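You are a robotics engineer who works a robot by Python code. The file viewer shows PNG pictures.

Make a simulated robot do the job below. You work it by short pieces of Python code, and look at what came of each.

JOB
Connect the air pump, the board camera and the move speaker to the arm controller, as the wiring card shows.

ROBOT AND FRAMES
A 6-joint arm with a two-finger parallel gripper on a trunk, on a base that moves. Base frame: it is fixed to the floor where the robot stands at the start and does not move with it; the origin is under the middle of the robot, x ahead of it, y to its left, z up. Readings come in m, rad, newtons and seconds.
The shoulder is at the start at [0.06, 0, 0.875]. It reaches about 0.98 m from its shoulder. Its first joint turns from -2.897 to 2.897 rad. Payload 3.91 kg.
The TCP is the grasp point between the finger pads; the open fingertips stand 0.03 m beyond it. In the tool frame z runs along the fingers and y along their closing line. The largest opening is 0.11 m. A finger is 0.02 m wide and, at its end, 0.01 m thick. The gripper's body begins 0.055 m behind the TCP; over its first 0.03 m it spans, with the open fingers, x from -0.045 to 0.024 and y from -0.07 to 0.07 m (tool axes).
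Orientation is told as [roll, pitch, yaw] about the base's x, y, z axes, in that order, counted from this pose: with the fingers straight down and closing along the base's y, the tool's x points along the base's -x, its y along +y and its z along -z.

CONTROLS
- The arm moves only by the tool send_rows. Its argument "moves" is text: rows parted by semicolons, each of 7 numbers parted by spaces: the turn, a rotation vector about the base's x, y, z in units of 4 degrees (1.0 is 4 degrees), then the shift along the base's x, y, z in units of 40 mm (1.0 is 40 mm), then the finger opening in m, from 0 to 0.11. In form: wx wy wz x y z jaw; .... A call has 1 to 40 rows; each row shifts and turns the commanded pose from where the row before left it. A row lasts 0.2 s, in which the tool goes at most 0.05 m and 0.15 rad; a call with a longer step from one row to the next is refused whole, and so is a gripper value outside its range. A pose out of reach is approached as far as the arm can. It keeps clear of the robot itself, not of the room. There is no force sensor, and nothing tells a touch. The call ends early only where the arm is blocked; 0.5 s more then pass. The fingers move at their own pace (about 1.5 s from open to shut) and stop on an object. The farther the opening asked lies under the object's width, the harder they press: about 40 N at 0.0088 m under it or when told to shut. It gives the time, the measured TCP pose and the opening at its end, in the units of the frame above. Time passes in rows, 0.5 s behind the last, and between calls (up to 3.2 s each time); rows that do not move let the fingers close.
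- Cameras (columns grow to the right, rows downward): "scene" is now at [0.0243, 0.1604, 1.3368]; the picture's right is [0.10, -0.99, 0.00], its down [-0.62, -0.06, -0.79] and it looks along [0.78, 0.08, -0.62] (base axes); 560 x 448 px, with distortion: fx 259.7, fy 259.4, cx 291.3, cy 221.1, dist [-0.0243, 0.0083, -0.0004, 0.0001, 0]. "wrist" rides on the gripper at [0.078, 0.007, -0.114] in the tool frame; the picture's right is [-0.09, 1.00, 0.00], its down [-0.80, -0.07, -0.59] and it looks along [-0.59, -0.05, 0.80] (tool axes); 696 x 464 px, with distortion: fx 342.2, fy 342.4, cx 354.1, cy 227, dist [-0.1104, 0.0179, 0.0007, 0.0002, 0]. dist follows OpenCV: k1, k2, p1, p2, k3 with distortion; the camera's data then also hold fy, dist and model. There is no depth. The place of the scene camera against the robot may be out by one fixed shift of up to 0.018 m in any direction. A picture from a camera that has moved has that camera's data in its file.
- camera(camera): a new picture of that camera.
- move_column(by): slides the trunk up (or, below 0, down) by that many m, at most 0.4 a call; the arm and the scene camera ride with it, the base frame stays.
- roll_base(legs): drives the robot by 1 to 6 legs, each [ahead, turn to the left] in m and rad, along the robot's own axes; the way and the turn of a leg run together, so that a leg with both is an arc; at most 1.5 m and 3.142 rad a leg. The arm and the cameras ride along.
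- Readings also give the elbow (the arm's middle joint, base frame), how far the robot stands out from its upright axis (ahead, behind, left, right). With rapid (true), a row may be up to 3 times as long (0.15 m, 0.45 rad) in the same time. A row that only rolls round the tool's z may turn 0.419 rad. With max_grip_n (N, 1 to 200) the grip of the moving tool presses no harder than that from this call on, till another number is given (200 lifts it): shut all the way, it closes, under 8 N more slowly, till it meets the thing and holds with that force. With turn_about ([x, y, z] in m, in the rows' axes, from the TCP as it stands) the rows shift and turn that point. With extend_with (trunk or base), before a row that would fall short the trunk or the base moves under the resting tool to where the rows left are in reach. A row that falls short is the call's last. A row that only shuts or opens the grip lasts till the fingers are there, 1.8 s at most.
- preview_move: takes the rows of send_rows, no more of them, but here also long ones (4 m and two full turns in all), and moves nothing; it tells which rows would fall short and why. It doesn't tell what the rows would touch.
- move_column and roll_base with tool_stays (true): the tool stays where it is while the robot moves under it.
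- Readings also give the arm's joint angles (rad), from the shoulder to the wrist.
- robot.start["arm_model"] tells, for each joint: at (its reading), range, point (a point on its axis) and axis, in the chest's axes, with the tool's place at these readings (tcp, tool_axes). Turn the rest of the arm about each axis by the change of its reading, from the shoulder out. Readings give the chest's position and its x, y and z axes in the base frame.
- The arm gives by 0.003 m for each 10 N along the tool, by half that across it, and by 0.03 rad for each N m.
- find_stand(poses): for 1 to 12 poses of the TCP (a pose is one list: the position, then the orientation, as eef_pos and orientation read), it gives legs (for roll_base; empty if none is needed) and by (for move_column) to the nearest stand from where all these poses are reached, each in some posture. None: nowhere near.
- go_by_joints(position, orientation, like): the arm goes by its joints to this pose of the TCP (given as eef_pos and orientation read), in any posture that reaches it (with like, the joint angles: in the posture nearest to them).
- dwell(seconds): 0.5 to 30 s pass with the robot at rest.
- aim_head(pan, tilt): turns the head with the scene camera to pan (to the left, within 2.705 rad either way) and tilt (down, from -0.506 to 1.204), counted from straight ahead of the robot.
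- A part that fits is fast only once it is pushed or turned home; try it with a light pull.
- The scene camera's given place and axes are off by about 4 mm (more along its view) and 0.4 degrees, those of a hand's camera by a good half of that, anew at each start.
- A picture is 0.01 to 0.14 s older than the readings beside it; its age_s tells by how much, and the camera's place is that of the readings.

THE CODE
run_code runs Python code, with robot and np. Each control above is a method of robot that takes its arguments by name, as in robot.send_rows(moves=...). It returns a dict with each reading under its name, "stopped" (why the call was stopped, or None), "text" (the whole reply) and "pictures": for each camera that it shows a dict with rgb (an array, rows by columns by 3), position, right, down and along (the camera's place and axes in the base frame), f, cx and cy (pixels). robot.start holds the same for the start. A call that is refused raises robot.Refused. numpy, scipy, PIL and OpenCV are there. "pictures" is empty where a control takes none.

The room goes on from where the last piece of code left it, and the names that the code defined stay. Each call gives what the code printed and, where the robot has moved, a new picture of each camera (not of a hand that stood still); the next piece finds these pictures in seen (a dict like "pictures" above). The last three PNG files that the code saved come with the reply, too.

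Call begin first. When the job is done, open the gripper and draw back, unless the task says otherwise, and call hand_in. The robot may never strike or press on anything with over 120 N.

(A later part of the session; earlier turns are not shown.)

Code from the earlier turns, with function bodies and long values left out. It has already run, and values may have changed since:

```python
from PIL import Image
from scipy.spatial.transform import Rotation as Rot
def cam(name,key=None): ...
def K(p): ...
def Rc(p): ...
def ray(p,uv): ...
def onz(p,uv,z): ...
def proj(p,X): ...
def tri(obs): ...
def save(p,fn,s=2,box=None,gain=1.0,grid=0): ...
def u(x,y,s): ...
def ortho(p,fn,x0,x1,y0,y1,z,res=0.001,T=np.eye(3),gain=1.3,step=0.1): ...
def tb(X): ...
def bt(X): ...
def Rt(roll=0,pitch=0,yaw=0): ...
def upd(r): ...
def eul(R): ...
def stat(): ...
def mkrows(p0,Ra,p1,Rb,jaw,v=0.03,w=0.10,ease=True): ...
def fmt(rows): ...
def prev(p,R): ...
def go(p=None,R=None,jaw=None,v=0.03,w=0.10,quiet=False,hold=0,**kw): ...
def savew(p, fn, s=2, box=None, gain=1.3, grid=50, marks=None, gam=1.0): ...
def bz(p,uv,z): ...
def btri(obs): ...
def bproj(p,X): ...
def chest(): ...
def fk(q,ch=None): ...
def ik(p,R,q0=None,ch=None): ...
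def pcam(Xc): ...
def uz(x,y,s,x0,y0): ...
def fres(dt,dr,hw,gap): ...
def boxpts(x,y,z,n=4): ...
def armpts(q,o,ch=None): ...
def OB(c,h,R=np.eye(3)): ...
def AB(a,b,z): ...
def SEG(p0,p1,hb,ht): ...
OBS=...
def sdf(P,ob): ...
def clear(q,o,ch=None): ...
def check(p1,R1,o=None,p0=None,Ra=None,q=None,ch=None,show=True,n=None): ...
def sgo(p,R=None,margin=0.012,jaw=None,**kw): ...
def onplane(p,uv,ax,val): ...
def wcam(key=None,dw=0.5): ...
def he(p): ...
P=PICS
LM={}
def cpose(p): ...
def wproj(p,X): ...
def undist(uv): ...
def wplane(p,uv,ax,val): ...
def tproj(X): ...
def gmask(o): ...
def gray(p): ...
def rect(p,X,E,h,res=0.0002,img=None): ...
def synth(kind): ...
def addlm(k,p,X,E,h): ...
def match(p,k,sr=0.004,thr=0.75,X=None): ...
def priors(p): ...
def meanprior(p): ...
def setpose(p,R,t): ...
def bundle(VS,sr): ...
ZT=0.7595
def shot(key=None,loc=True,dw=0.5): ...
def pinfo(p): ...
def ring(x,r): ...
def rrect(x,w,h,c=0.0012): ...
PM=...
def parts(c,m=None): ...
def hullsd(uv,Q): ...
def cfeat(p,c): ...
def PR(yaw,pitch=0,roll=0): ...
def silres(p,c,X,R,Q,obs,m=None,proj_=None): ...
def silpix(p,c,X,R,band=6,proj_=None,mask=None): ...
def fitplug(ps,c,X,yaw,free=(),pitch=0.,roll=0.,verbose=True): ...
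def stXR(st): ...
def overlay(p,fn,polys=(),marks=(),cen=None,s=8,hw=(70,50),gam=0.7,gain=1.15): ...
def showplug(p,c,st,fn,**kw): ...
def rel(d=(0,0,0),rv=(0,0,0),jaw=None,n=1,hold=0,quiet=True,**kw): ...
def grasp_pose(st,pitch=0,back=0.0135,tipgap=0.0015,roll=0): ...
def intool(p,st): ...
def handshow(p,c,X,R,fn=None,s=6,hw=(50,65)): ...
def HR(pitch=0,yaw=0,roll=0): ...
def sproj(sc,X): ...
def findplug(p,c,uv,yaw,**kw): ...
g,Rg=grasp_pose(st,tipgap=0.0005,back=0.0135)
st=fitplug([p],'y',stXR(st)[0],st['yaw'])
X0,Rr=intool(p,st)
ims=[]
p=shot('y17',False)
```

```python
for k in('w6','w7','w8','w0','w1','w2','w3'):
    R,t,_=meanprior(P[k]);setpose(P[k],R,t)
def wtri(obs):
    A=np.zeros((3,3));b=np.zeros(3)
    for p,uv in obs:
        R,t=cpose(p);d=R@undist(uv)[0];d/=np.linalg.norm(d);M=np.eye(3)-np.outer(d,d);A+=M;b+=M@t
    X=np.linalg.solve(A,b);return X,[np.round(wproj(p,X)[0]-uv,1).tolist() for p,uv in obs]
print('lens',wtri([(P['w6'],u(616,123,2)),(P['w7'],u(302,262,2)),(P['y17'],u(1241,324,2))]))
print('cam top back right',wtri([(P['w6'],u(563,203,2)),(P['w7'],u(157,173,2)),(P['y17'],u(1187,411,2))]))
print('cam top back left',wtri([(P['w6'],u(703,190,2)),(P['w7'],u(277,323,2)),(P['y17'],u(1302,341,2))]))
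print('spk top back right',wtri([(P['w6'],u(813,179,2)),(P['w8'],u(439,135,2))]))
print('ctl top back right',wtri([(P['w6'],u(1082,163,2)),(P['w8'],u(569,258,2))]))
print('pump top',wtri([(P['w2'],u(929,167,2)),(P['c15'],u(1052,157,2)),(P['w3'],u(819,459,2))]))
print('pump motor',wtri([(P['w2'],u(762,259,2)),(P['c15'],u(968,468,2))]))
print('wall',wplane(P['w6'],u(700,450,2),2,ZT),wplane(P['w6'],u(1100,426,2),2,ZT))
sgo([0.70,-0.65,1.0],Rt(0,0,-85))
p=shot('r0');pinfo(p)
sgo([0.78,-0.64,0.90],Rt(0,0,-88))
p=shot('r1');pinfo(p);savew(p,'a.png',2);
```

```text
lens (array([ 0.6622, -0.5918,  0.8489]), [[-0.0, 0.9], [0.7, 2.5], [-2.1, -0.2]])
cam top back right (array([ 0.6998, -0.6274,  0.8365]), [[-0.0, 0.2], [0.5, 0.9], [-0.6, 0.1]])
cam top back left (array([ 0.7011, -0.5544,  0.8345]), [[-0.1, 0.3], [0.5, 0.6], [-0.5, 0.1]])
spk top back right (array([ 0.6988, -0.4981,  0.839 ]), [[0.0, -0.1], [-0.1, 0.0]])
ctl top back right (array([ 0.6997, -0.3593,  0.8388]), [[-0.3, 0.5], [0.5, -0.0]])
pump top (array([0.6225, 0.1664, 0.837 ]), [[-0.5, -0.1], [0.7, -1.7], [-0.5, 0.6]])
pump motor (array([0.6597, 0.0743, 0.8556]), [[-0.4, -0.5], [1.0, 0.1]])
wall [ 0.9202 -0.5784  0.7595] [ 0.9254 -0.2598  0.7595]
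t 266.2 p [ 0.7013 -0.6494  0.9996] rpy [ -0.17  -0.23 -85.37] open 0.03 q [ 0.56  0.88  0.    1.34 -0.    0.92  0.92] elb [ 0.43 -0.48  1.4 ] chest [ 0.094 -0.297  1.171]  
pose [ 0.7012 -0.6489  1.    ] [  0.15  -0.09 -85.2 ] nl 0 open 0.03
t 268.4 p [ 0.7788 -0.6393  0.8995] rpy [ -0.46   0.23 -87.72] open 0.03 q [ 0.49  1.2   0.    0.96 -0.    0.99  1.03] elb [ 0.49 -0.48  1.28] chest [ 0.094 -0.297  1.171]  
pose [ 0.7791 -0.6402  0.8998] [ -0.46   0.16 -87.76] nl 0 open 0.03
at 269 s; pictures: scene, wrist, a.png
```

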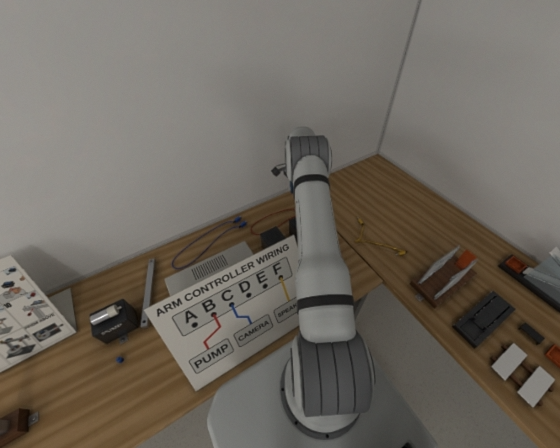

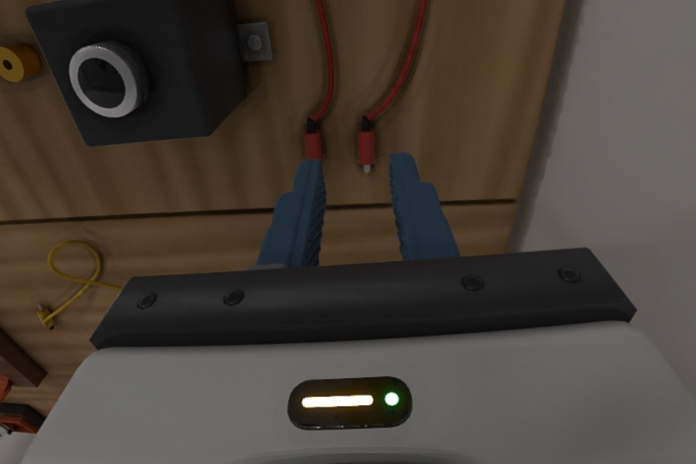

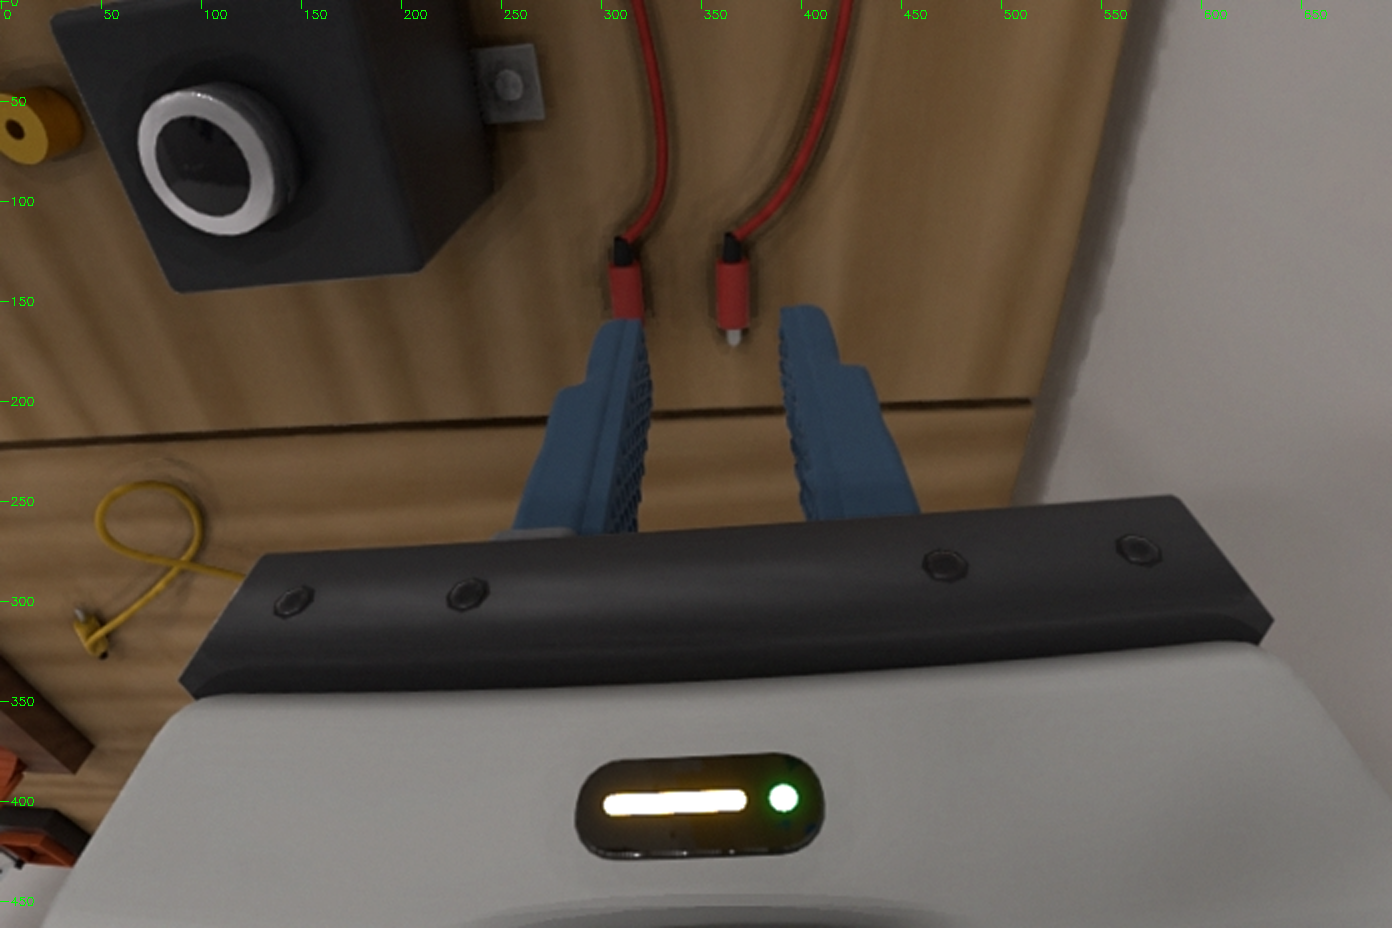

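```python
OBS.update(wall=AB((.915,1.2),(-2,2),(0,3)),table=AB((.3,.9),(-2,2),(.7,ZT)),ctl=AB((.6205,.701),(-.362,-.063),(.76,.840)),pump=AB((.6205,.701),(.067,.168),(.76,.840)),motor=AB((.642,.678),(.07,.165),(.84,.874)),
 spk=AB((.6205,.701),(-.499,-.426),(.76,.840)),camdev=AB((.6205,.701),(-.629,-.555),(.76,.840)),lens=AB((.642,.68),(-.611,-.573),(.84,.853)))
PM['r'].update(r=.006,L=.025)
st=findplug(p,'r',(366.5,161),-90,free=('r','L'))
sgo([st['a'],st['b']+0.0135,0.83],Rt(0,0,st['yaw']),v=0.015)
p=shot('r2',False);pinfo(p);st=fitplug([p],'r',stXR(st)[0],st['yaw'],('r','L'));showplug(p,'r',st,'a.png');
```

```text
{'a': 0.78414, 'b': -0.68291, 'yaw': -91.36063, 'r': 0.00606, 'L': 0.02528} rms 0.075
t 270.7 p [ 0.7829 -0.6703  0.8302] rpy [  0.4   -0.17 -91.5 ] open 0.03 q [0.52 1.38 0.   0.77 0.   0.98 1.06] elb [ 0.5  -0.5   1.21] chest [ 0.094 -0.297  1.171]  
pose [ 0.784  -0.6695  0.8305] [  0.44  -0.14 -91.47] nl 0 open 0.03
{'a': 0.78475, 'b': -0.68327, 'yaw': -91.55547, 'r': 0.00617, 'L': 0.02559} rms 0.104
at 271 s; pictures: scene, wrist, a.png
```

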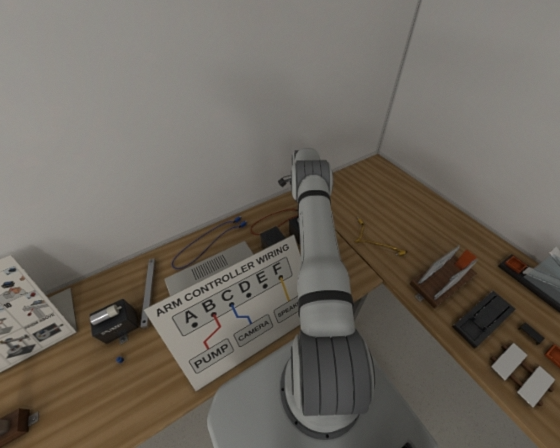

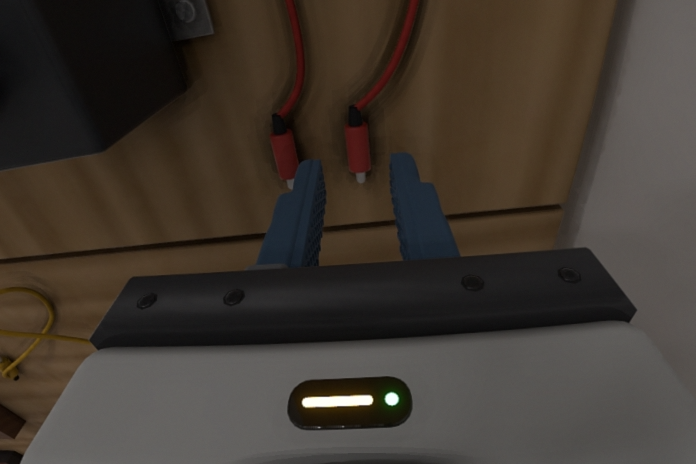

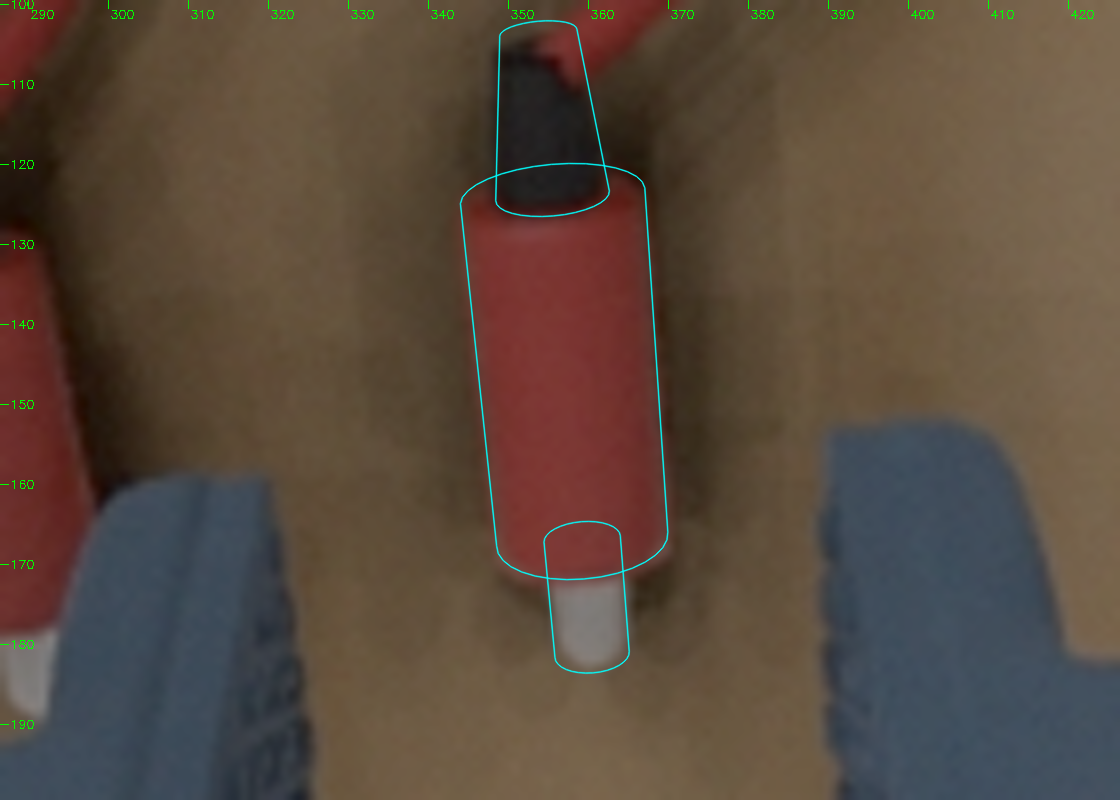

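```python
PM['r'].update(r=.0061,L=.0253,lp=.009,lb=.0098);PM['y'].update(lb=.0098)
def descend(c,st,back=0.0135,tipgap=0.0,loc=False,**kw):
    g,Rg=grasp_pose(st,tipgap=tipgap,back=back,**kw)
    go(g+[0,0,0.005],Rg,v=0.01,quiet=True)
    p=shot(None,loc);st=fitplug([p],c,stXR(st)[0],st['yaw']);g,Rg=grasp_pose(st,tipgap=tipgap,back=back,**kw)
    go(g,Rg,v=0.003,quiet=True)
    p=shot(None,loc);pinfo(p);st=fitplug([p],c,stXR(st)[0],st['yaw']);X0,Rr=intool(p,st);print('in tool',X0,'target',g)
    return p,st,X0,Rr
p,st,X0,Rr=descend('r',st)
G0=p
rel(jaw=0.0,hold=1);G1=shot(None,False);pinfo(G1)
rel((0,0,0.003),n=3);rel((0,0,0.03),n=4);G2=shot(None,False);pinfo(G2)
Image.fromarray(np.hstack([handshow(q,'r',X0*[1,0,1],HR(),hw=(35,65)) for q in [G0,G1,G2]])).save('a.png')
```

```text
{'a': 0.78463, 'b': -0.68207, 'yaw': -91.74083} rms 0.198
pose [ 0.7858 -0.6692  0.7909] [  0.     0.06 -91.94] nl 0 open 0.0301
{'a': 0.78515, 'b': -0.6825, 'yaw': -91.65669} rms 0.235
in tool [-0.0134 -0.0002  0.0256] target [ 0.785  -0.6686  0.7895]
pose [ 0.7858 -0.669   0.7904] [ -0.04   0.01 -91.92] nl 0 open 0.0113
pose [ 0.7853 -0.6685  0.8225] [ -0.04   0.05 -91.92] nl 0 open 0.0112
at 278 s; pictures: scene, wrist, a.png
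```

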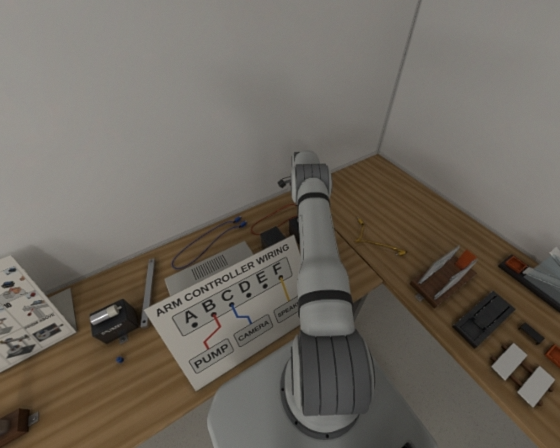

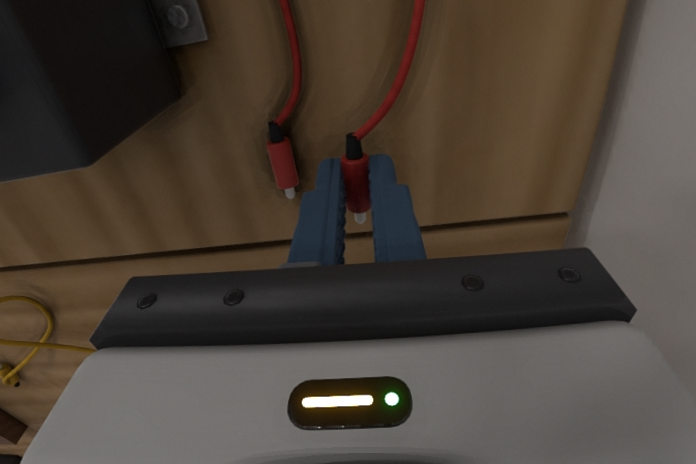

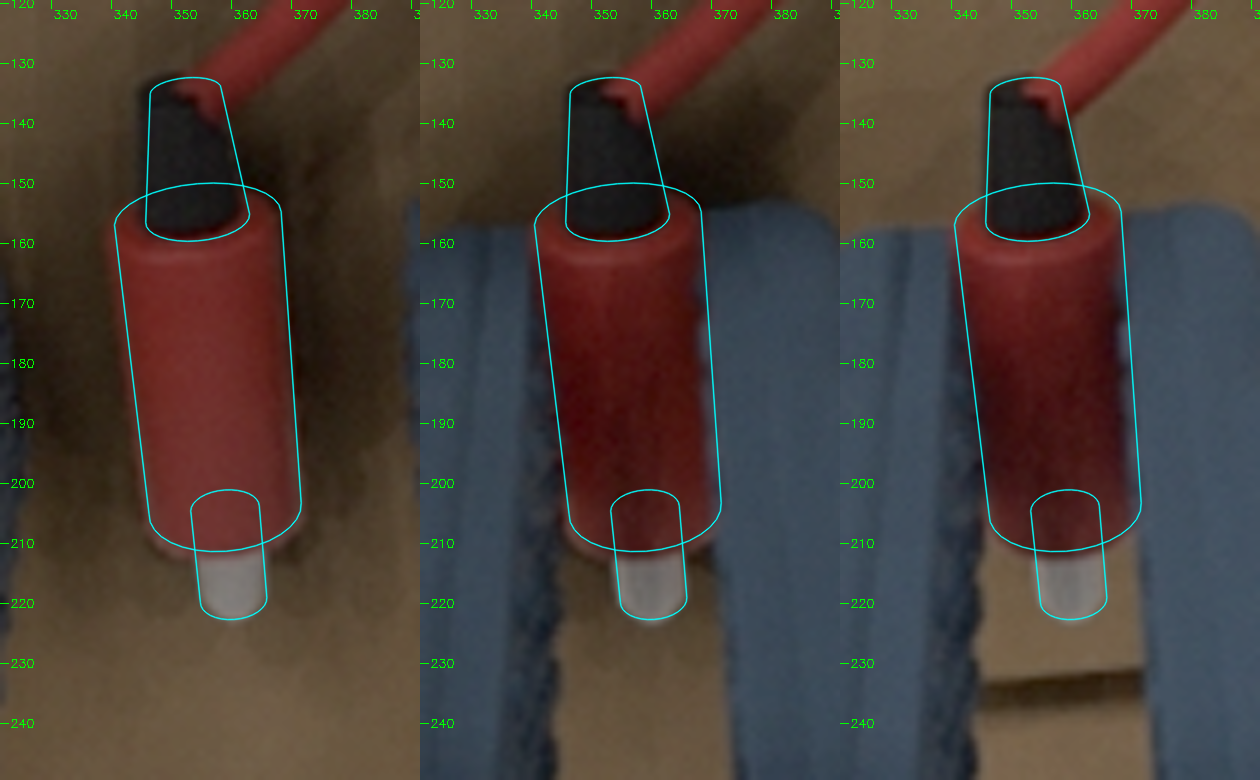

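```python
HX=dict(X=X0*[1,0,1],pitch=0.)
upd(robot.aim_head(pan=-0.3,tilt=0.7))
sgo([0.785,-0.60,0.95],Rt(0,0,-90),v=0.02,margin=0.002)
sgo([0.77,-0.52,1.12],Rt(0,0,-90),v=0.02)
p=shot(None,False);a=savew(p,'a.png',2)
sgo([0.75,-0.55,1.28],Rt(0,0,-80),v=0.015)
sgo([0.70,-0.53,1.40],Rt(0,0,-60),v=0.012)
p=shot('r3',False);savew(p,'b.png',2);
```

```text
t 281.6 p [ 0.7856 -0.5998  0.9512] rpy [ -0.23   0.06 -90.36] open 0.0112 q [ 0.43  1.08  0.    1.07 -0.    1.    1.13] elb [ 0.49 -0.46  1.33] chest [ 0.094 -0.297  1.171]  
t 284.4 p [ 0.7712 -0.5215  1.118 ] rpy [  0.06  -0.23 -89.78] open 0.0112 q [ 0.33  0.75  0.    1.23 -0.    1.16  1.22] elb [ 0.44 -0.4   1.44] chest [ 0.094 -0.297  1.17 ]  
t 288.0 p [ 0.7497 -0.5511  1.2813] rpy [  0.11   0.11 -80.16] open 0.0112 q [0.39 0.66 0.   0.94 0.   1.54 0.99] elb [ 0.41 -0.41  1.46] chest [ 0.093 -0.297  1.17 ]  
t 291.0 p [ 0.7021 -0.5285  1.3999] rpy [ -0.11  -0.06 -59.59] open 0.0112 q [ 0.38  0.55  0.    0.82 -0.    1.78  0.64] elb [ 0.37 -0.39  1.49] chest [ 0.093 -0.297  1.171]
at 292 s; pictures: scene, wrist, a.png, b.png
```

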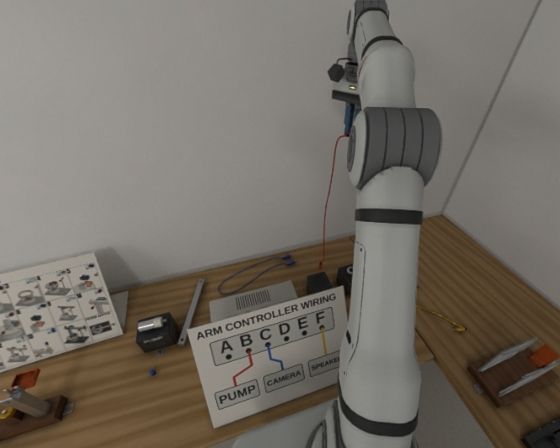

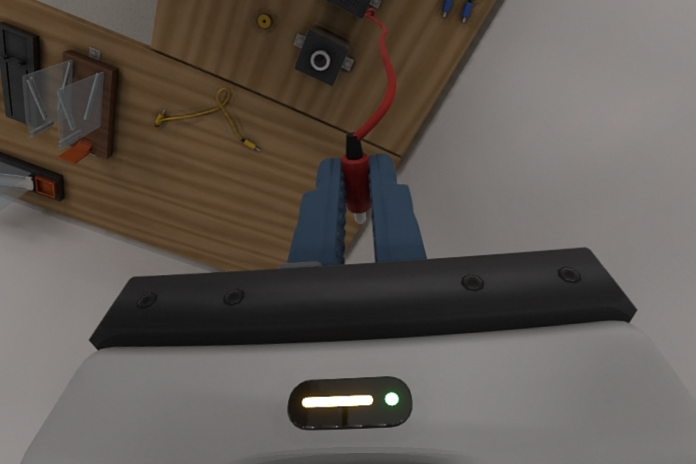

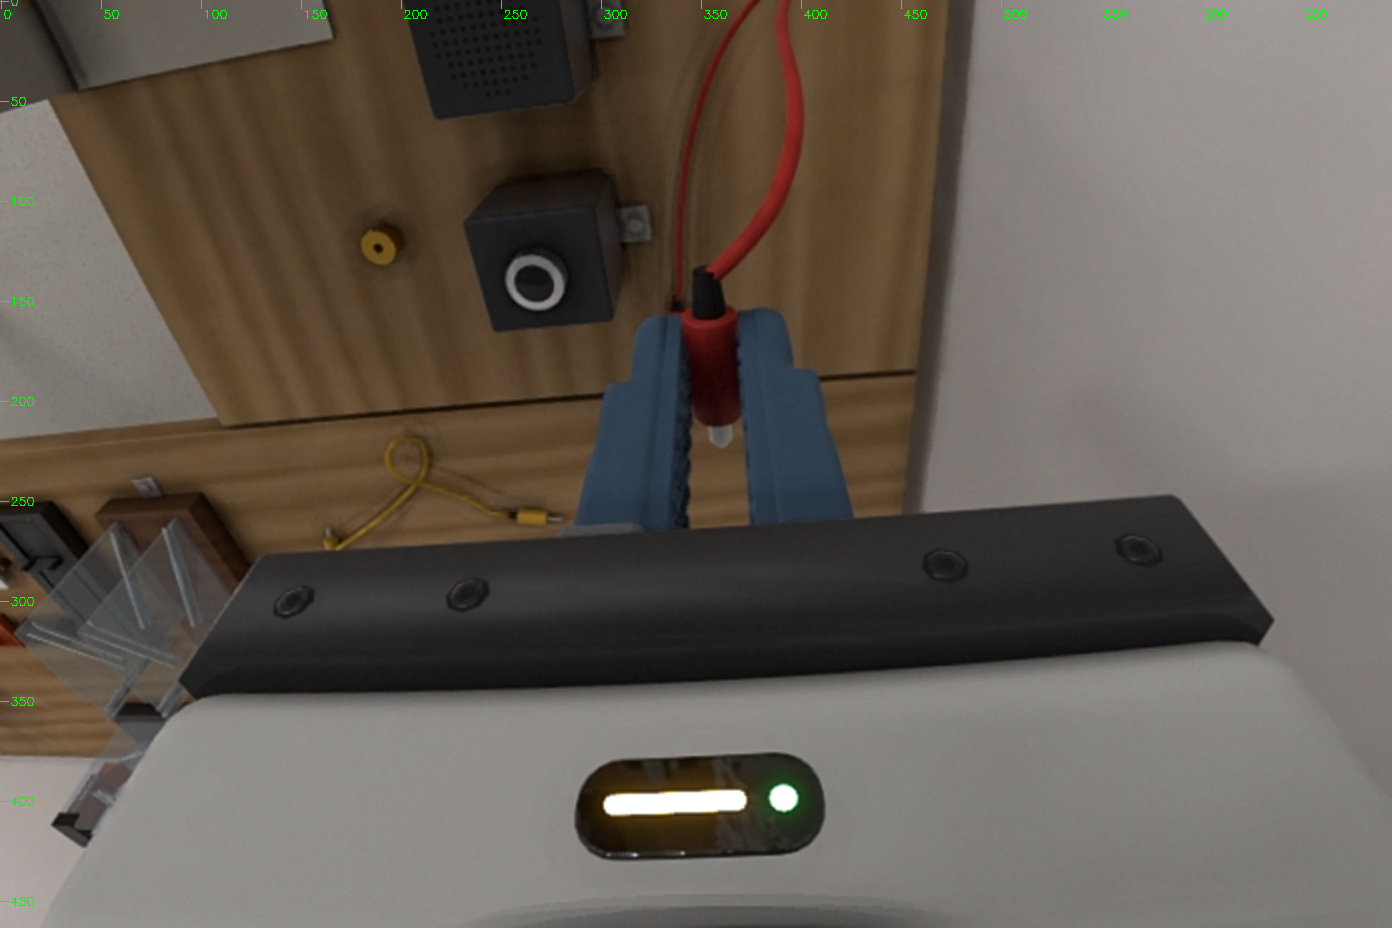

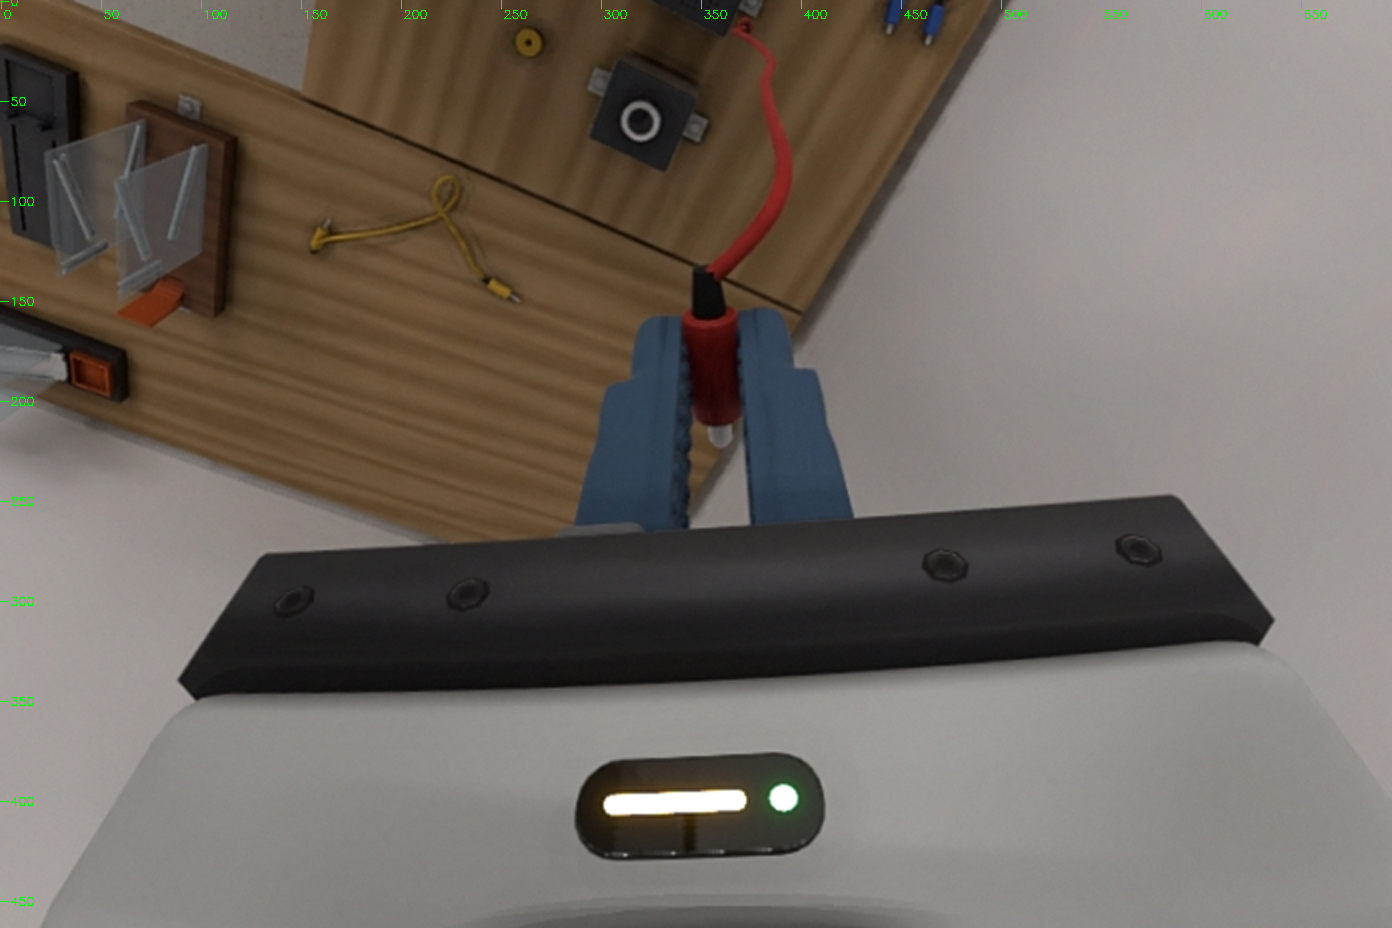

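```python
print(btri([(seen['scene'],(321,266)),(seen['wrist'],(371,13))]))
sgo([0.66,-0.45,1.45],Rt(0,0,-40),v=0.012)
sgo([0.63,-0.25,1.46],Rt(0,0,-20),v=0.018)
sgo([0.60,0.02,1.45],Rt(0,0,-20),v=0.018)
sgo([0.44,0.13,1.44],Rt(0,0,-20),v=0.015)
upd(robot.aim_head(pan=0.65,tilt=0.85))
p=shot('r4',False,dw=1.0);sc=cam('scene');save(sc,'a.png',2,None,1.3)
```

```text
(array([ 0.707 , -0.4855,  0.8444]), [array([-1.2, -0.1]), array([-2.3,  1.9])])
t 296.0 p [ 0.6592 -0.4493  1.4496] rpy [ -0.06   0.17 -40.16] open 0.0112 q [0.28 0.36 0.   0.97 0.   1.81 0.4 ] elb [ 0.33 -0.35  1.53] chest [ 0.093 -0.297  1.17 ]  
t 299.5 p [ 0.6294 -0.2495  1.4604] rpy [  0.17  -0.29 -20.11] open 0.0113 q [-0.11  0.22  0.    1.14  0.    1.78  0.45] elb [ 0.28 -0.29  1.55] chest [ 0.093 -0.297  1.17 ]  
t 303.8 p [0.5993 0.018  1.448 ] rpy [  0.34   0.11 -19.71] open 0.0112 q [-0.63  0.42  0.    0.88  0.    1.84  0.96] elb [ 0.32 -0.18  1.52] chest [ 0.093 -0.297  1.17 ]  
t 307.4 p [0.4391 0.1312 1.4401] rpy [ -0.29   0.   -20.23] open 0.0112 q [-1.    0.31  0.    1.07 -0.    1.76  1.34] elb [ 0.24 -0.16  1.54] chest [ 0.094 -0.297  1.169]
at 312 s; pictures: scene, wrist, a.png
```

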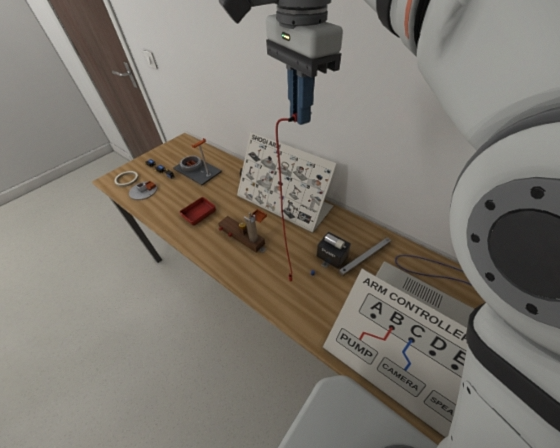

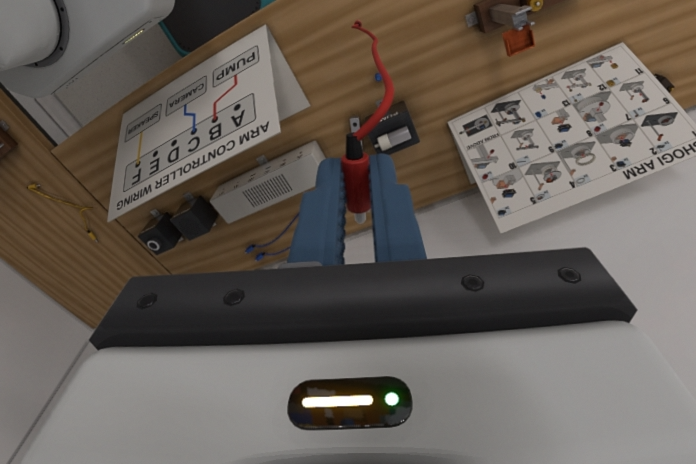

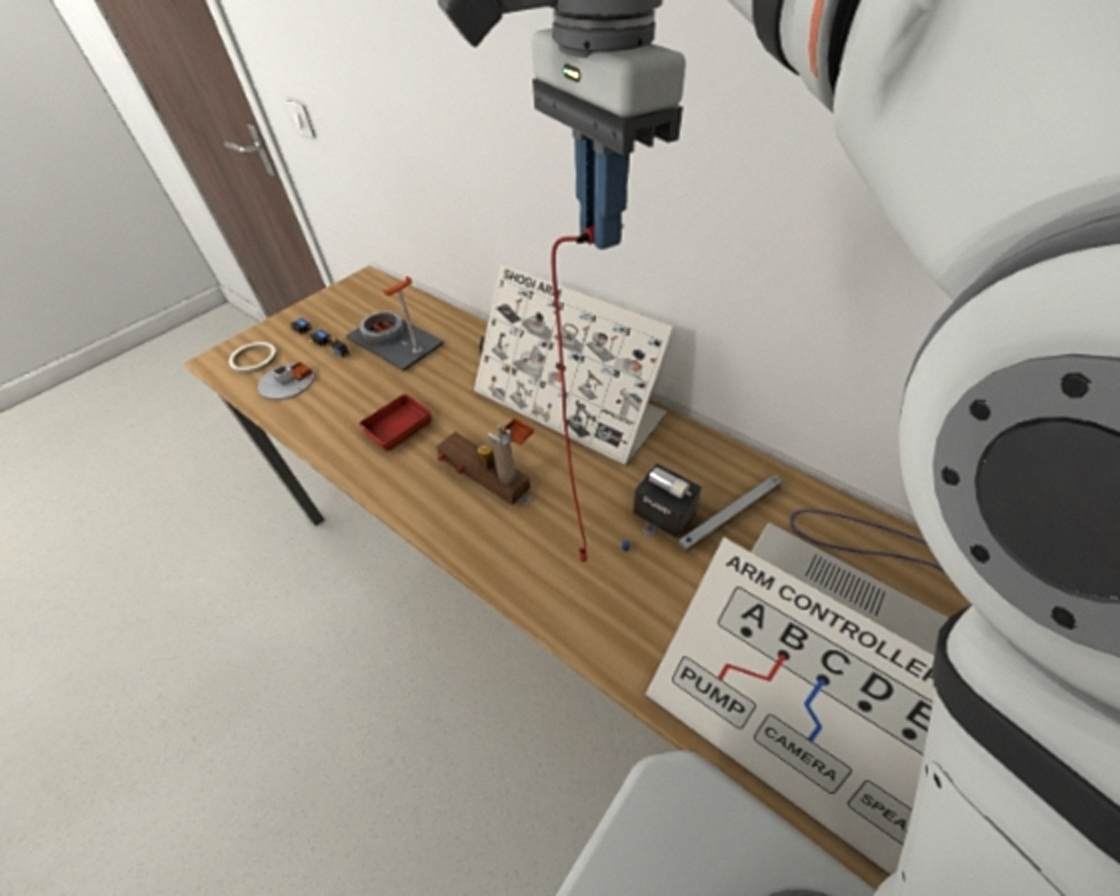

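```python
sgo([0.41,0.24,1.36],Rt(0,0,-20),v=0.012)
sgo([0.41,0.24,1.325],Rt(0,0,-20),v=0.008)
sgo([0.46,0.15,1.27],Rt(0,0,-20),v=0.012)
sc=cam('scene');save(sc,'a.png',3,(150,60,450,400),1.3)
sgo([0.53,0.04,1.19],Rt(0,0,-20),v=0.012)
p=shot(None,False);sc=cam('scene');save(sc,'b.png',3,(150,60,450,400),1.3)
```

```text
t 316.5 p [0.4115 0.2407 1.3626] rpy [  0.06  -0.06 -19.94] open 0.0112 q [-1.14  0.52  0.    0.97  0.    1.66  1.47] elb [ 0.25 -0.09  1.5 ] chest [ 0.094 -0.297  1.169]  
t 318.2 p [0.4084 0.2395 1.3258] rpy [  0.17  -0.06 -19.94] open 0.0112 q [-1.14  0.5   0.    1.11  0.    1.54  1.48] elb [ 0.25 -0.1   1.5 ] chest [ 0.094 -0.297  1.169]  
t 321.2 p [0.4621 0.1492 1.2696] rpy [  0.17  -0.06 -19.94] open 0.0112 q [-0.98  0.36  0.    1.47  0.    1.31  1.32] elb [ 0.25 -0.15  1.53] chest [ 0.094 -0.297  1.169]  
t 325.9 p [0.529  0.0406 1.1884] rpy [ -0.23   0.4  -19.88] open 0.0112 q [-0.75  0.33  0.    1.74  0.    1.08  1.08] elb [ 0.28 -0.19  1.54] chest [ 0.094 -0.297  1.169]
at 327 s; pictures: scene, wrist, a.png, b.png
```

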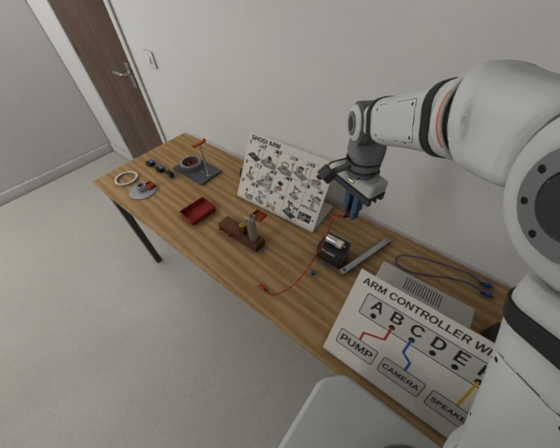

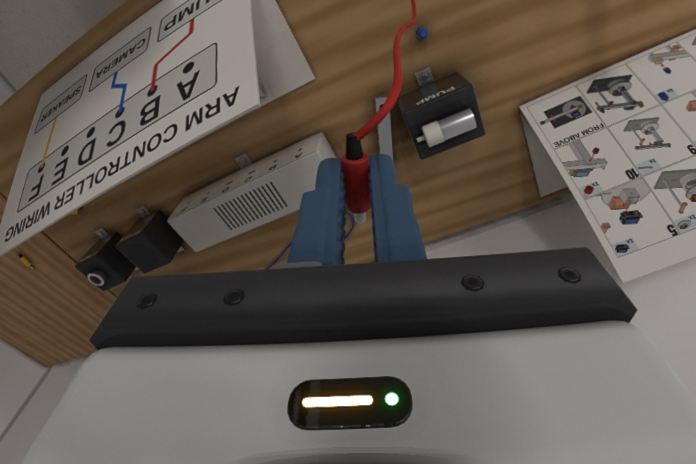

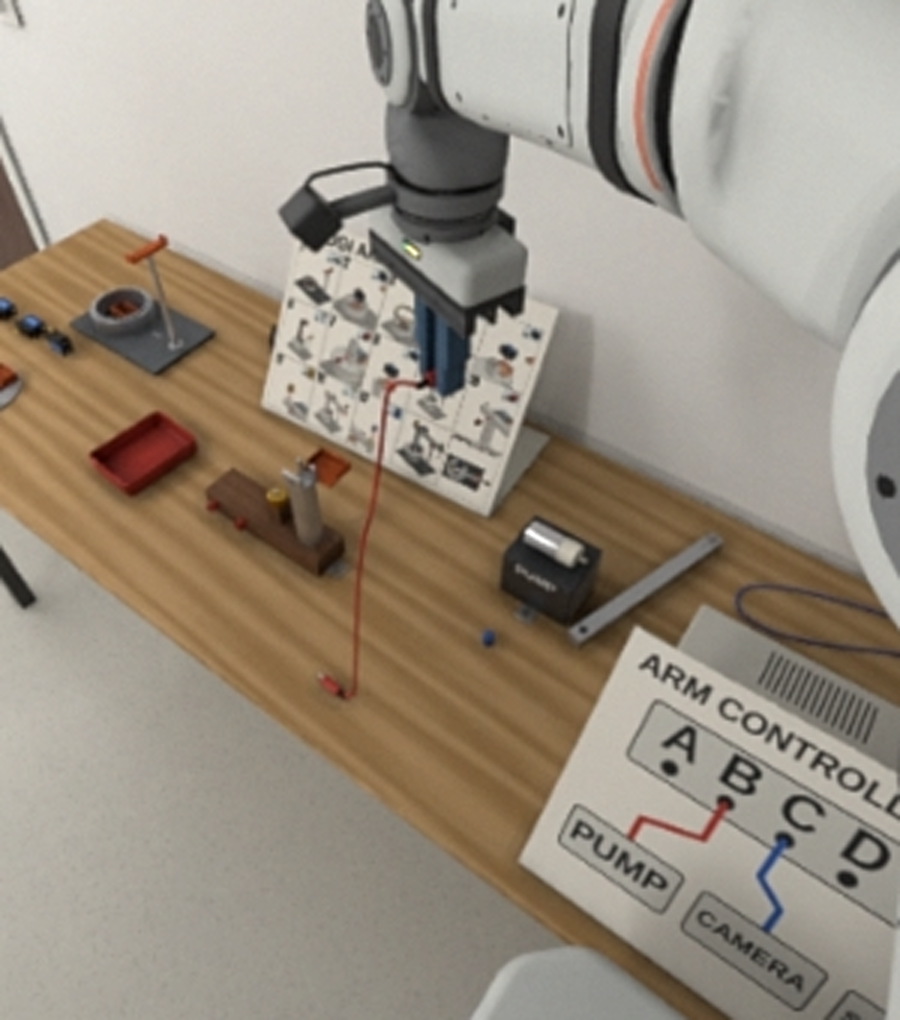

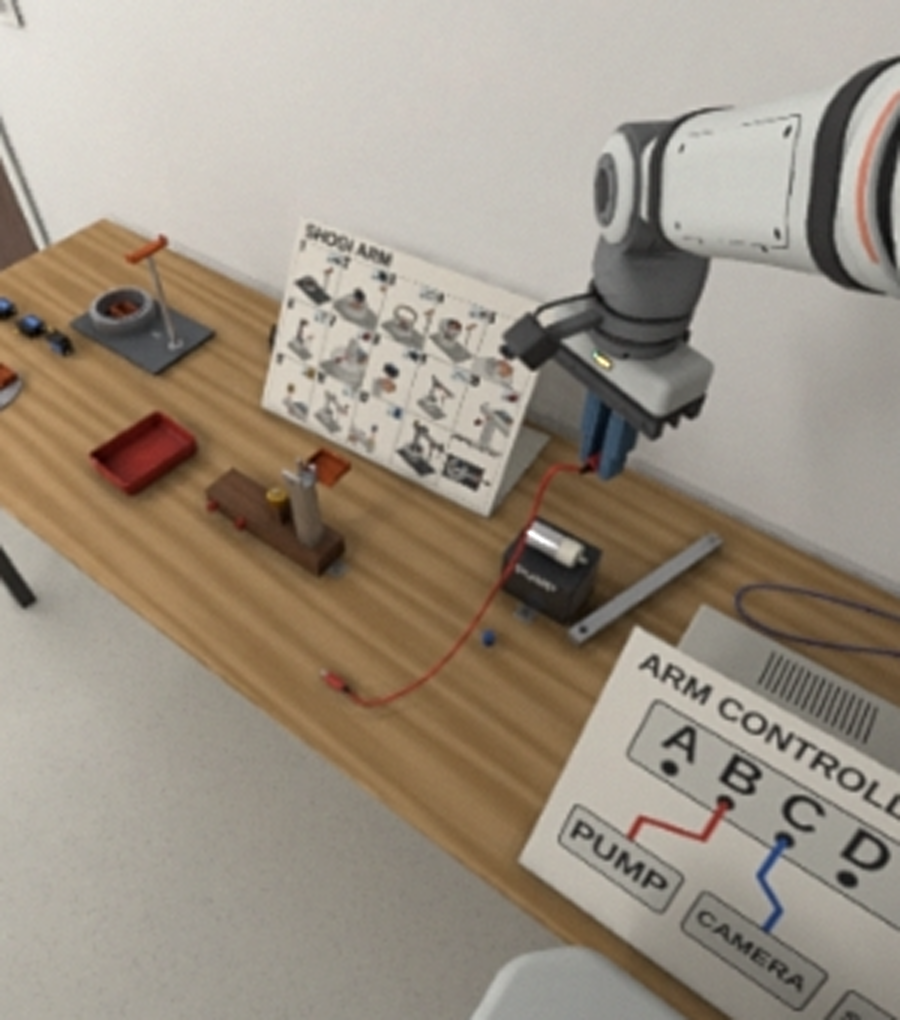

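```python
print(bz(seen['scene'],(262,287),ZT+.006))
HELD=[True]
_armpts=armpts
def armpts(q,o,ch=None):
    out=_armpts(q,o,ch)
    if HELD[0]:
        pp,RR,_,_=fk(q,ch);out['plug']=(np.vstack([boxpts((-.014,.022),(-.006,.006),(.019,.031),3),boxpts((-.027,-.014),(-.003,.003),(.022,.028),2)])@RR.T+pp,0)
    return out
sgo([0.60,-0.06,1.10],Rt(0,10,-10),v=0.012)
upd(robot.move_column(by=-0.11,tool_stays=True));stat()
upd(robot.aim_head(pan=0.45,tilt=0.9))
sgo([0.61,-0.144,0.98],Rt(0,18,0),v=0.012)
sgo([0.60,-0.144,0.90],Rt(0,22,0),v=0.012)
p=shot('r5');pinfo(p);sc=cam('scene');save(sc,'b.png',3,(120,100,450,380),1.3)
```

```text
[0.3799 0.2491 0.7655]
t 329.8 p [ 0.5997 -0.0604  1.1   ] rpy [ 0.17  9.68 -9.74] open 0.0112 q [-0.46  0.49  0.    1.76  0.12  1.03  0.56] elb [ 0.35 -0.2   1.51] chest [ 0.094 -0.297  1.169]  
t 332.2 p [ 0.5997 -0.0602  1.101 ] rpy [ 0.06  9.68 -9.74] open 0.0112 q [-0.46  0.37  0.    1.62  0.1   1.28  0.59] elb [ 0.32 -0.22  1.42] chest [ 0.094 -0.297  1.062]  
t 337.3 p [ 0.6107 -0.1443  0.9781] rpy [-0.06 18.05 -0.23] open 0.0112 q [-0.3   0.54  0.    1.75  0.1   1.16  0.24] elb [ 0.38 -0.23  1.39] chest [ 0.094 -0.297  1.062]  
t 339.3 p [ 0.5993 -0.1433  0.9001] rpy [-0.06 22.06 -0.23] open 0.0112 q [-0.3   0.67  0.    1.78  0.12  1.07  0.21] elb [ 0.42 -0.22  1.35] chest [ 0.094 -0.298  1.062]  
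pose [ 0.5998 -0.1433  0.9015] [-0.12 22.09 -0.25] nl 9 open 0.0112
at 340 s; pictures: scene, wrist, b.png
```

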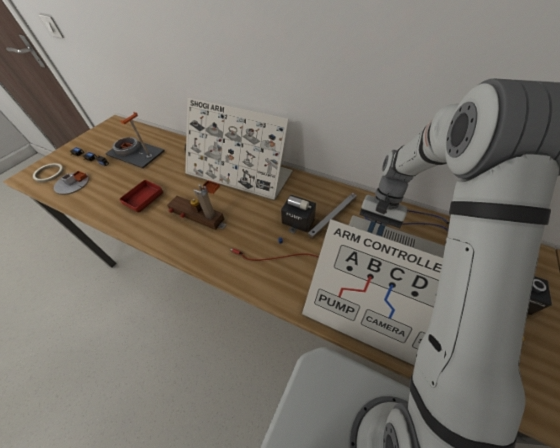

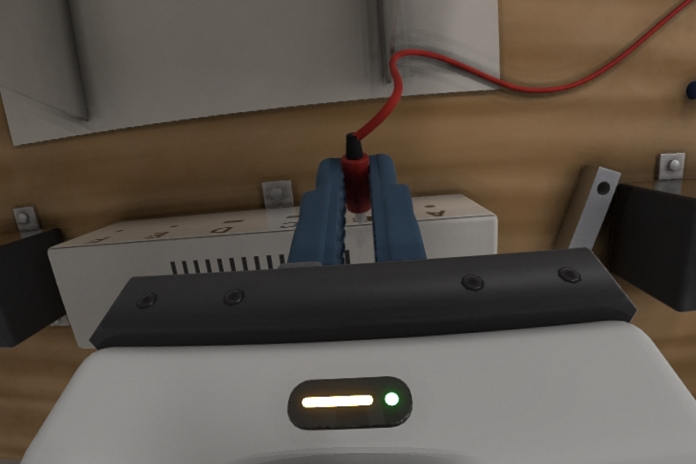

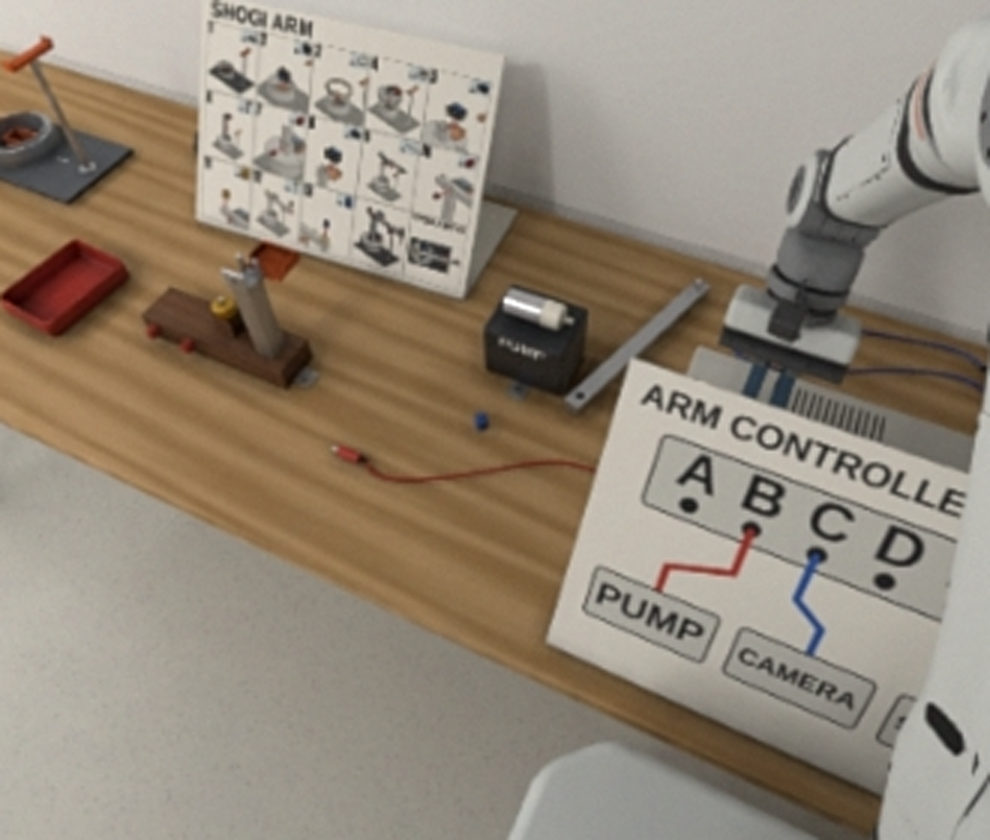

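```python
HX=dict(c='r',X=np.array([-0.0130,0,0.0250]),pitch=0.,yaw=0.)
def tipT(): return HX['X']+HR(HX['pitch'],HX['yaw'])[:,0]*PM[HX['c']]['lp']
def inspose(k,gap,roll=0,db=0,dz=0):
    R=PR(0,0,roll)@HR(HX['pitch'],HX['yaw']).T
    return LM[k]+[-gap,db,dz]-R@tipT(),R
def holepoly(k):
    X=LM[k]
    if k in('C','D','cam'): return X+rrect(0,.0134,.0058,.0001)
    return X+ring(0,.0034 if k in('A','B','pump') else .0024)
def insview(p,k,fn='a.png',s=10,hw=(45,40),cen=(360,210),**kw):
    c=HX['c'];R=HR(HX['pitch'],HX['yaw']);tip=p['gt']+p['gR']@tipT()
    print('tip-hole mm',((tip-LM[k])*1000).round(2),'plug rpy',Rot.from_matrix(p['gR']@R).as_euler('xyz',degrees=True).round(2),'nl',p['nl'],'open',p['o'])
    a=overlay(p,None,cen=cen,s=s,hw=hw,**kw)
    b=overlay(p,None,[tproj(q@R.T+HX['X']) for q in parts(c)[:2]]+[(wproj(p,holepoly(k)),(255,255,0))],cen=cen,s=s,hw=hw,**kw)
    a=np.hstack([a,b])
    if fn: Image.fromarray(a).save(fn)
    return a
sgo([0.592,-0.146,0.845],Rt(0,10,0),v=0.01,margin=0.005)
p=shot(None);pinfo(p)
g,Rg=inspose('B',0.005);print(g);check(g,Rg)
```

```text
t 341.5 p [ 0.5914 -0.146   0.8457] rpy [-0.06 10.14  0.29] open 0.0112 q [-0.32  0.68  0.    1.94  0.08  0.69  0.24] elb [ 0.42 -0.21  1.35] chest [ 0.094 -0.297  1.062]  
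pose [ 0.5921 -0.1463  0.8456] [ 0.06 10.13  0.16] nl 11 open 0.0112
[ 0.5934 -0.1439  0.8294]
  chk ikerr 0.0000 minq5 0.43 q [-0.35  0.66  0.    2.04 -0.    0.43  0.34] [('plug/ctl', 0), ('cam/gusL', 4), ('cam/card', 8), ('finger/ctl', 15)]
at 343 s; pictures: scene, wrist
```

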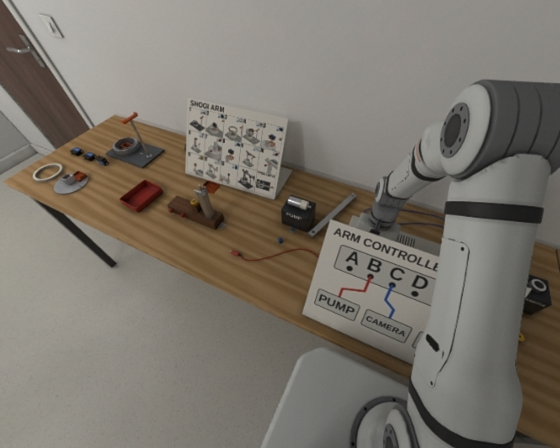

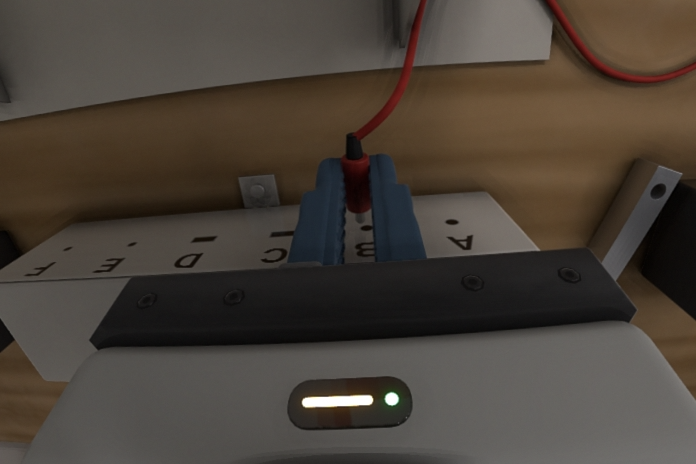

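```python
g,Rg=inspose('B',0.005,roll=5);check(g,Rg)
go(g,Rg,v=0.005,w=0.04)
p=shot('r6');insview(p,'B');print(p['ob'])
```

```text
chk ikerr 0.0000 minq5 0.40 q [-0.31  0.66  0.    2.06  0.21  0.4   0.1 ] [('plug/ctl', 0), ('cam/gusL', 7), ('cam/card', 7), ('finger/ctl', 15)]
t 344.7 p [ 0.5927 -0.1475  0.8285] rpy [ 4.87 -0.06  0.06] open 0.0112 q [-0.31  0.66  0.    2.06  0.2   0.4   0.11] elb [ 0.41 -0.22  1.35] chest [ 0.094 -0.297  1.062]  
tip-hole mm [-4.58 -0.29 -0.63] plug rpy [4.76 0.02 0.11] nl 8 open 0.0112
[('A', [-0.1, 0.0]), ('D', [-0.0, 0.1]), ('E', [0.0, 0.0]), ('F', [0.1, 0.0]), ('LE', [0.0, -0.0]), ('bar', [-0.1, 0.2]), ('footL', [0.2, -0.2]), ('tab1ctl', [0.1, -0.1])]
at 345 s; pictures: scene, wrist, a.png
```

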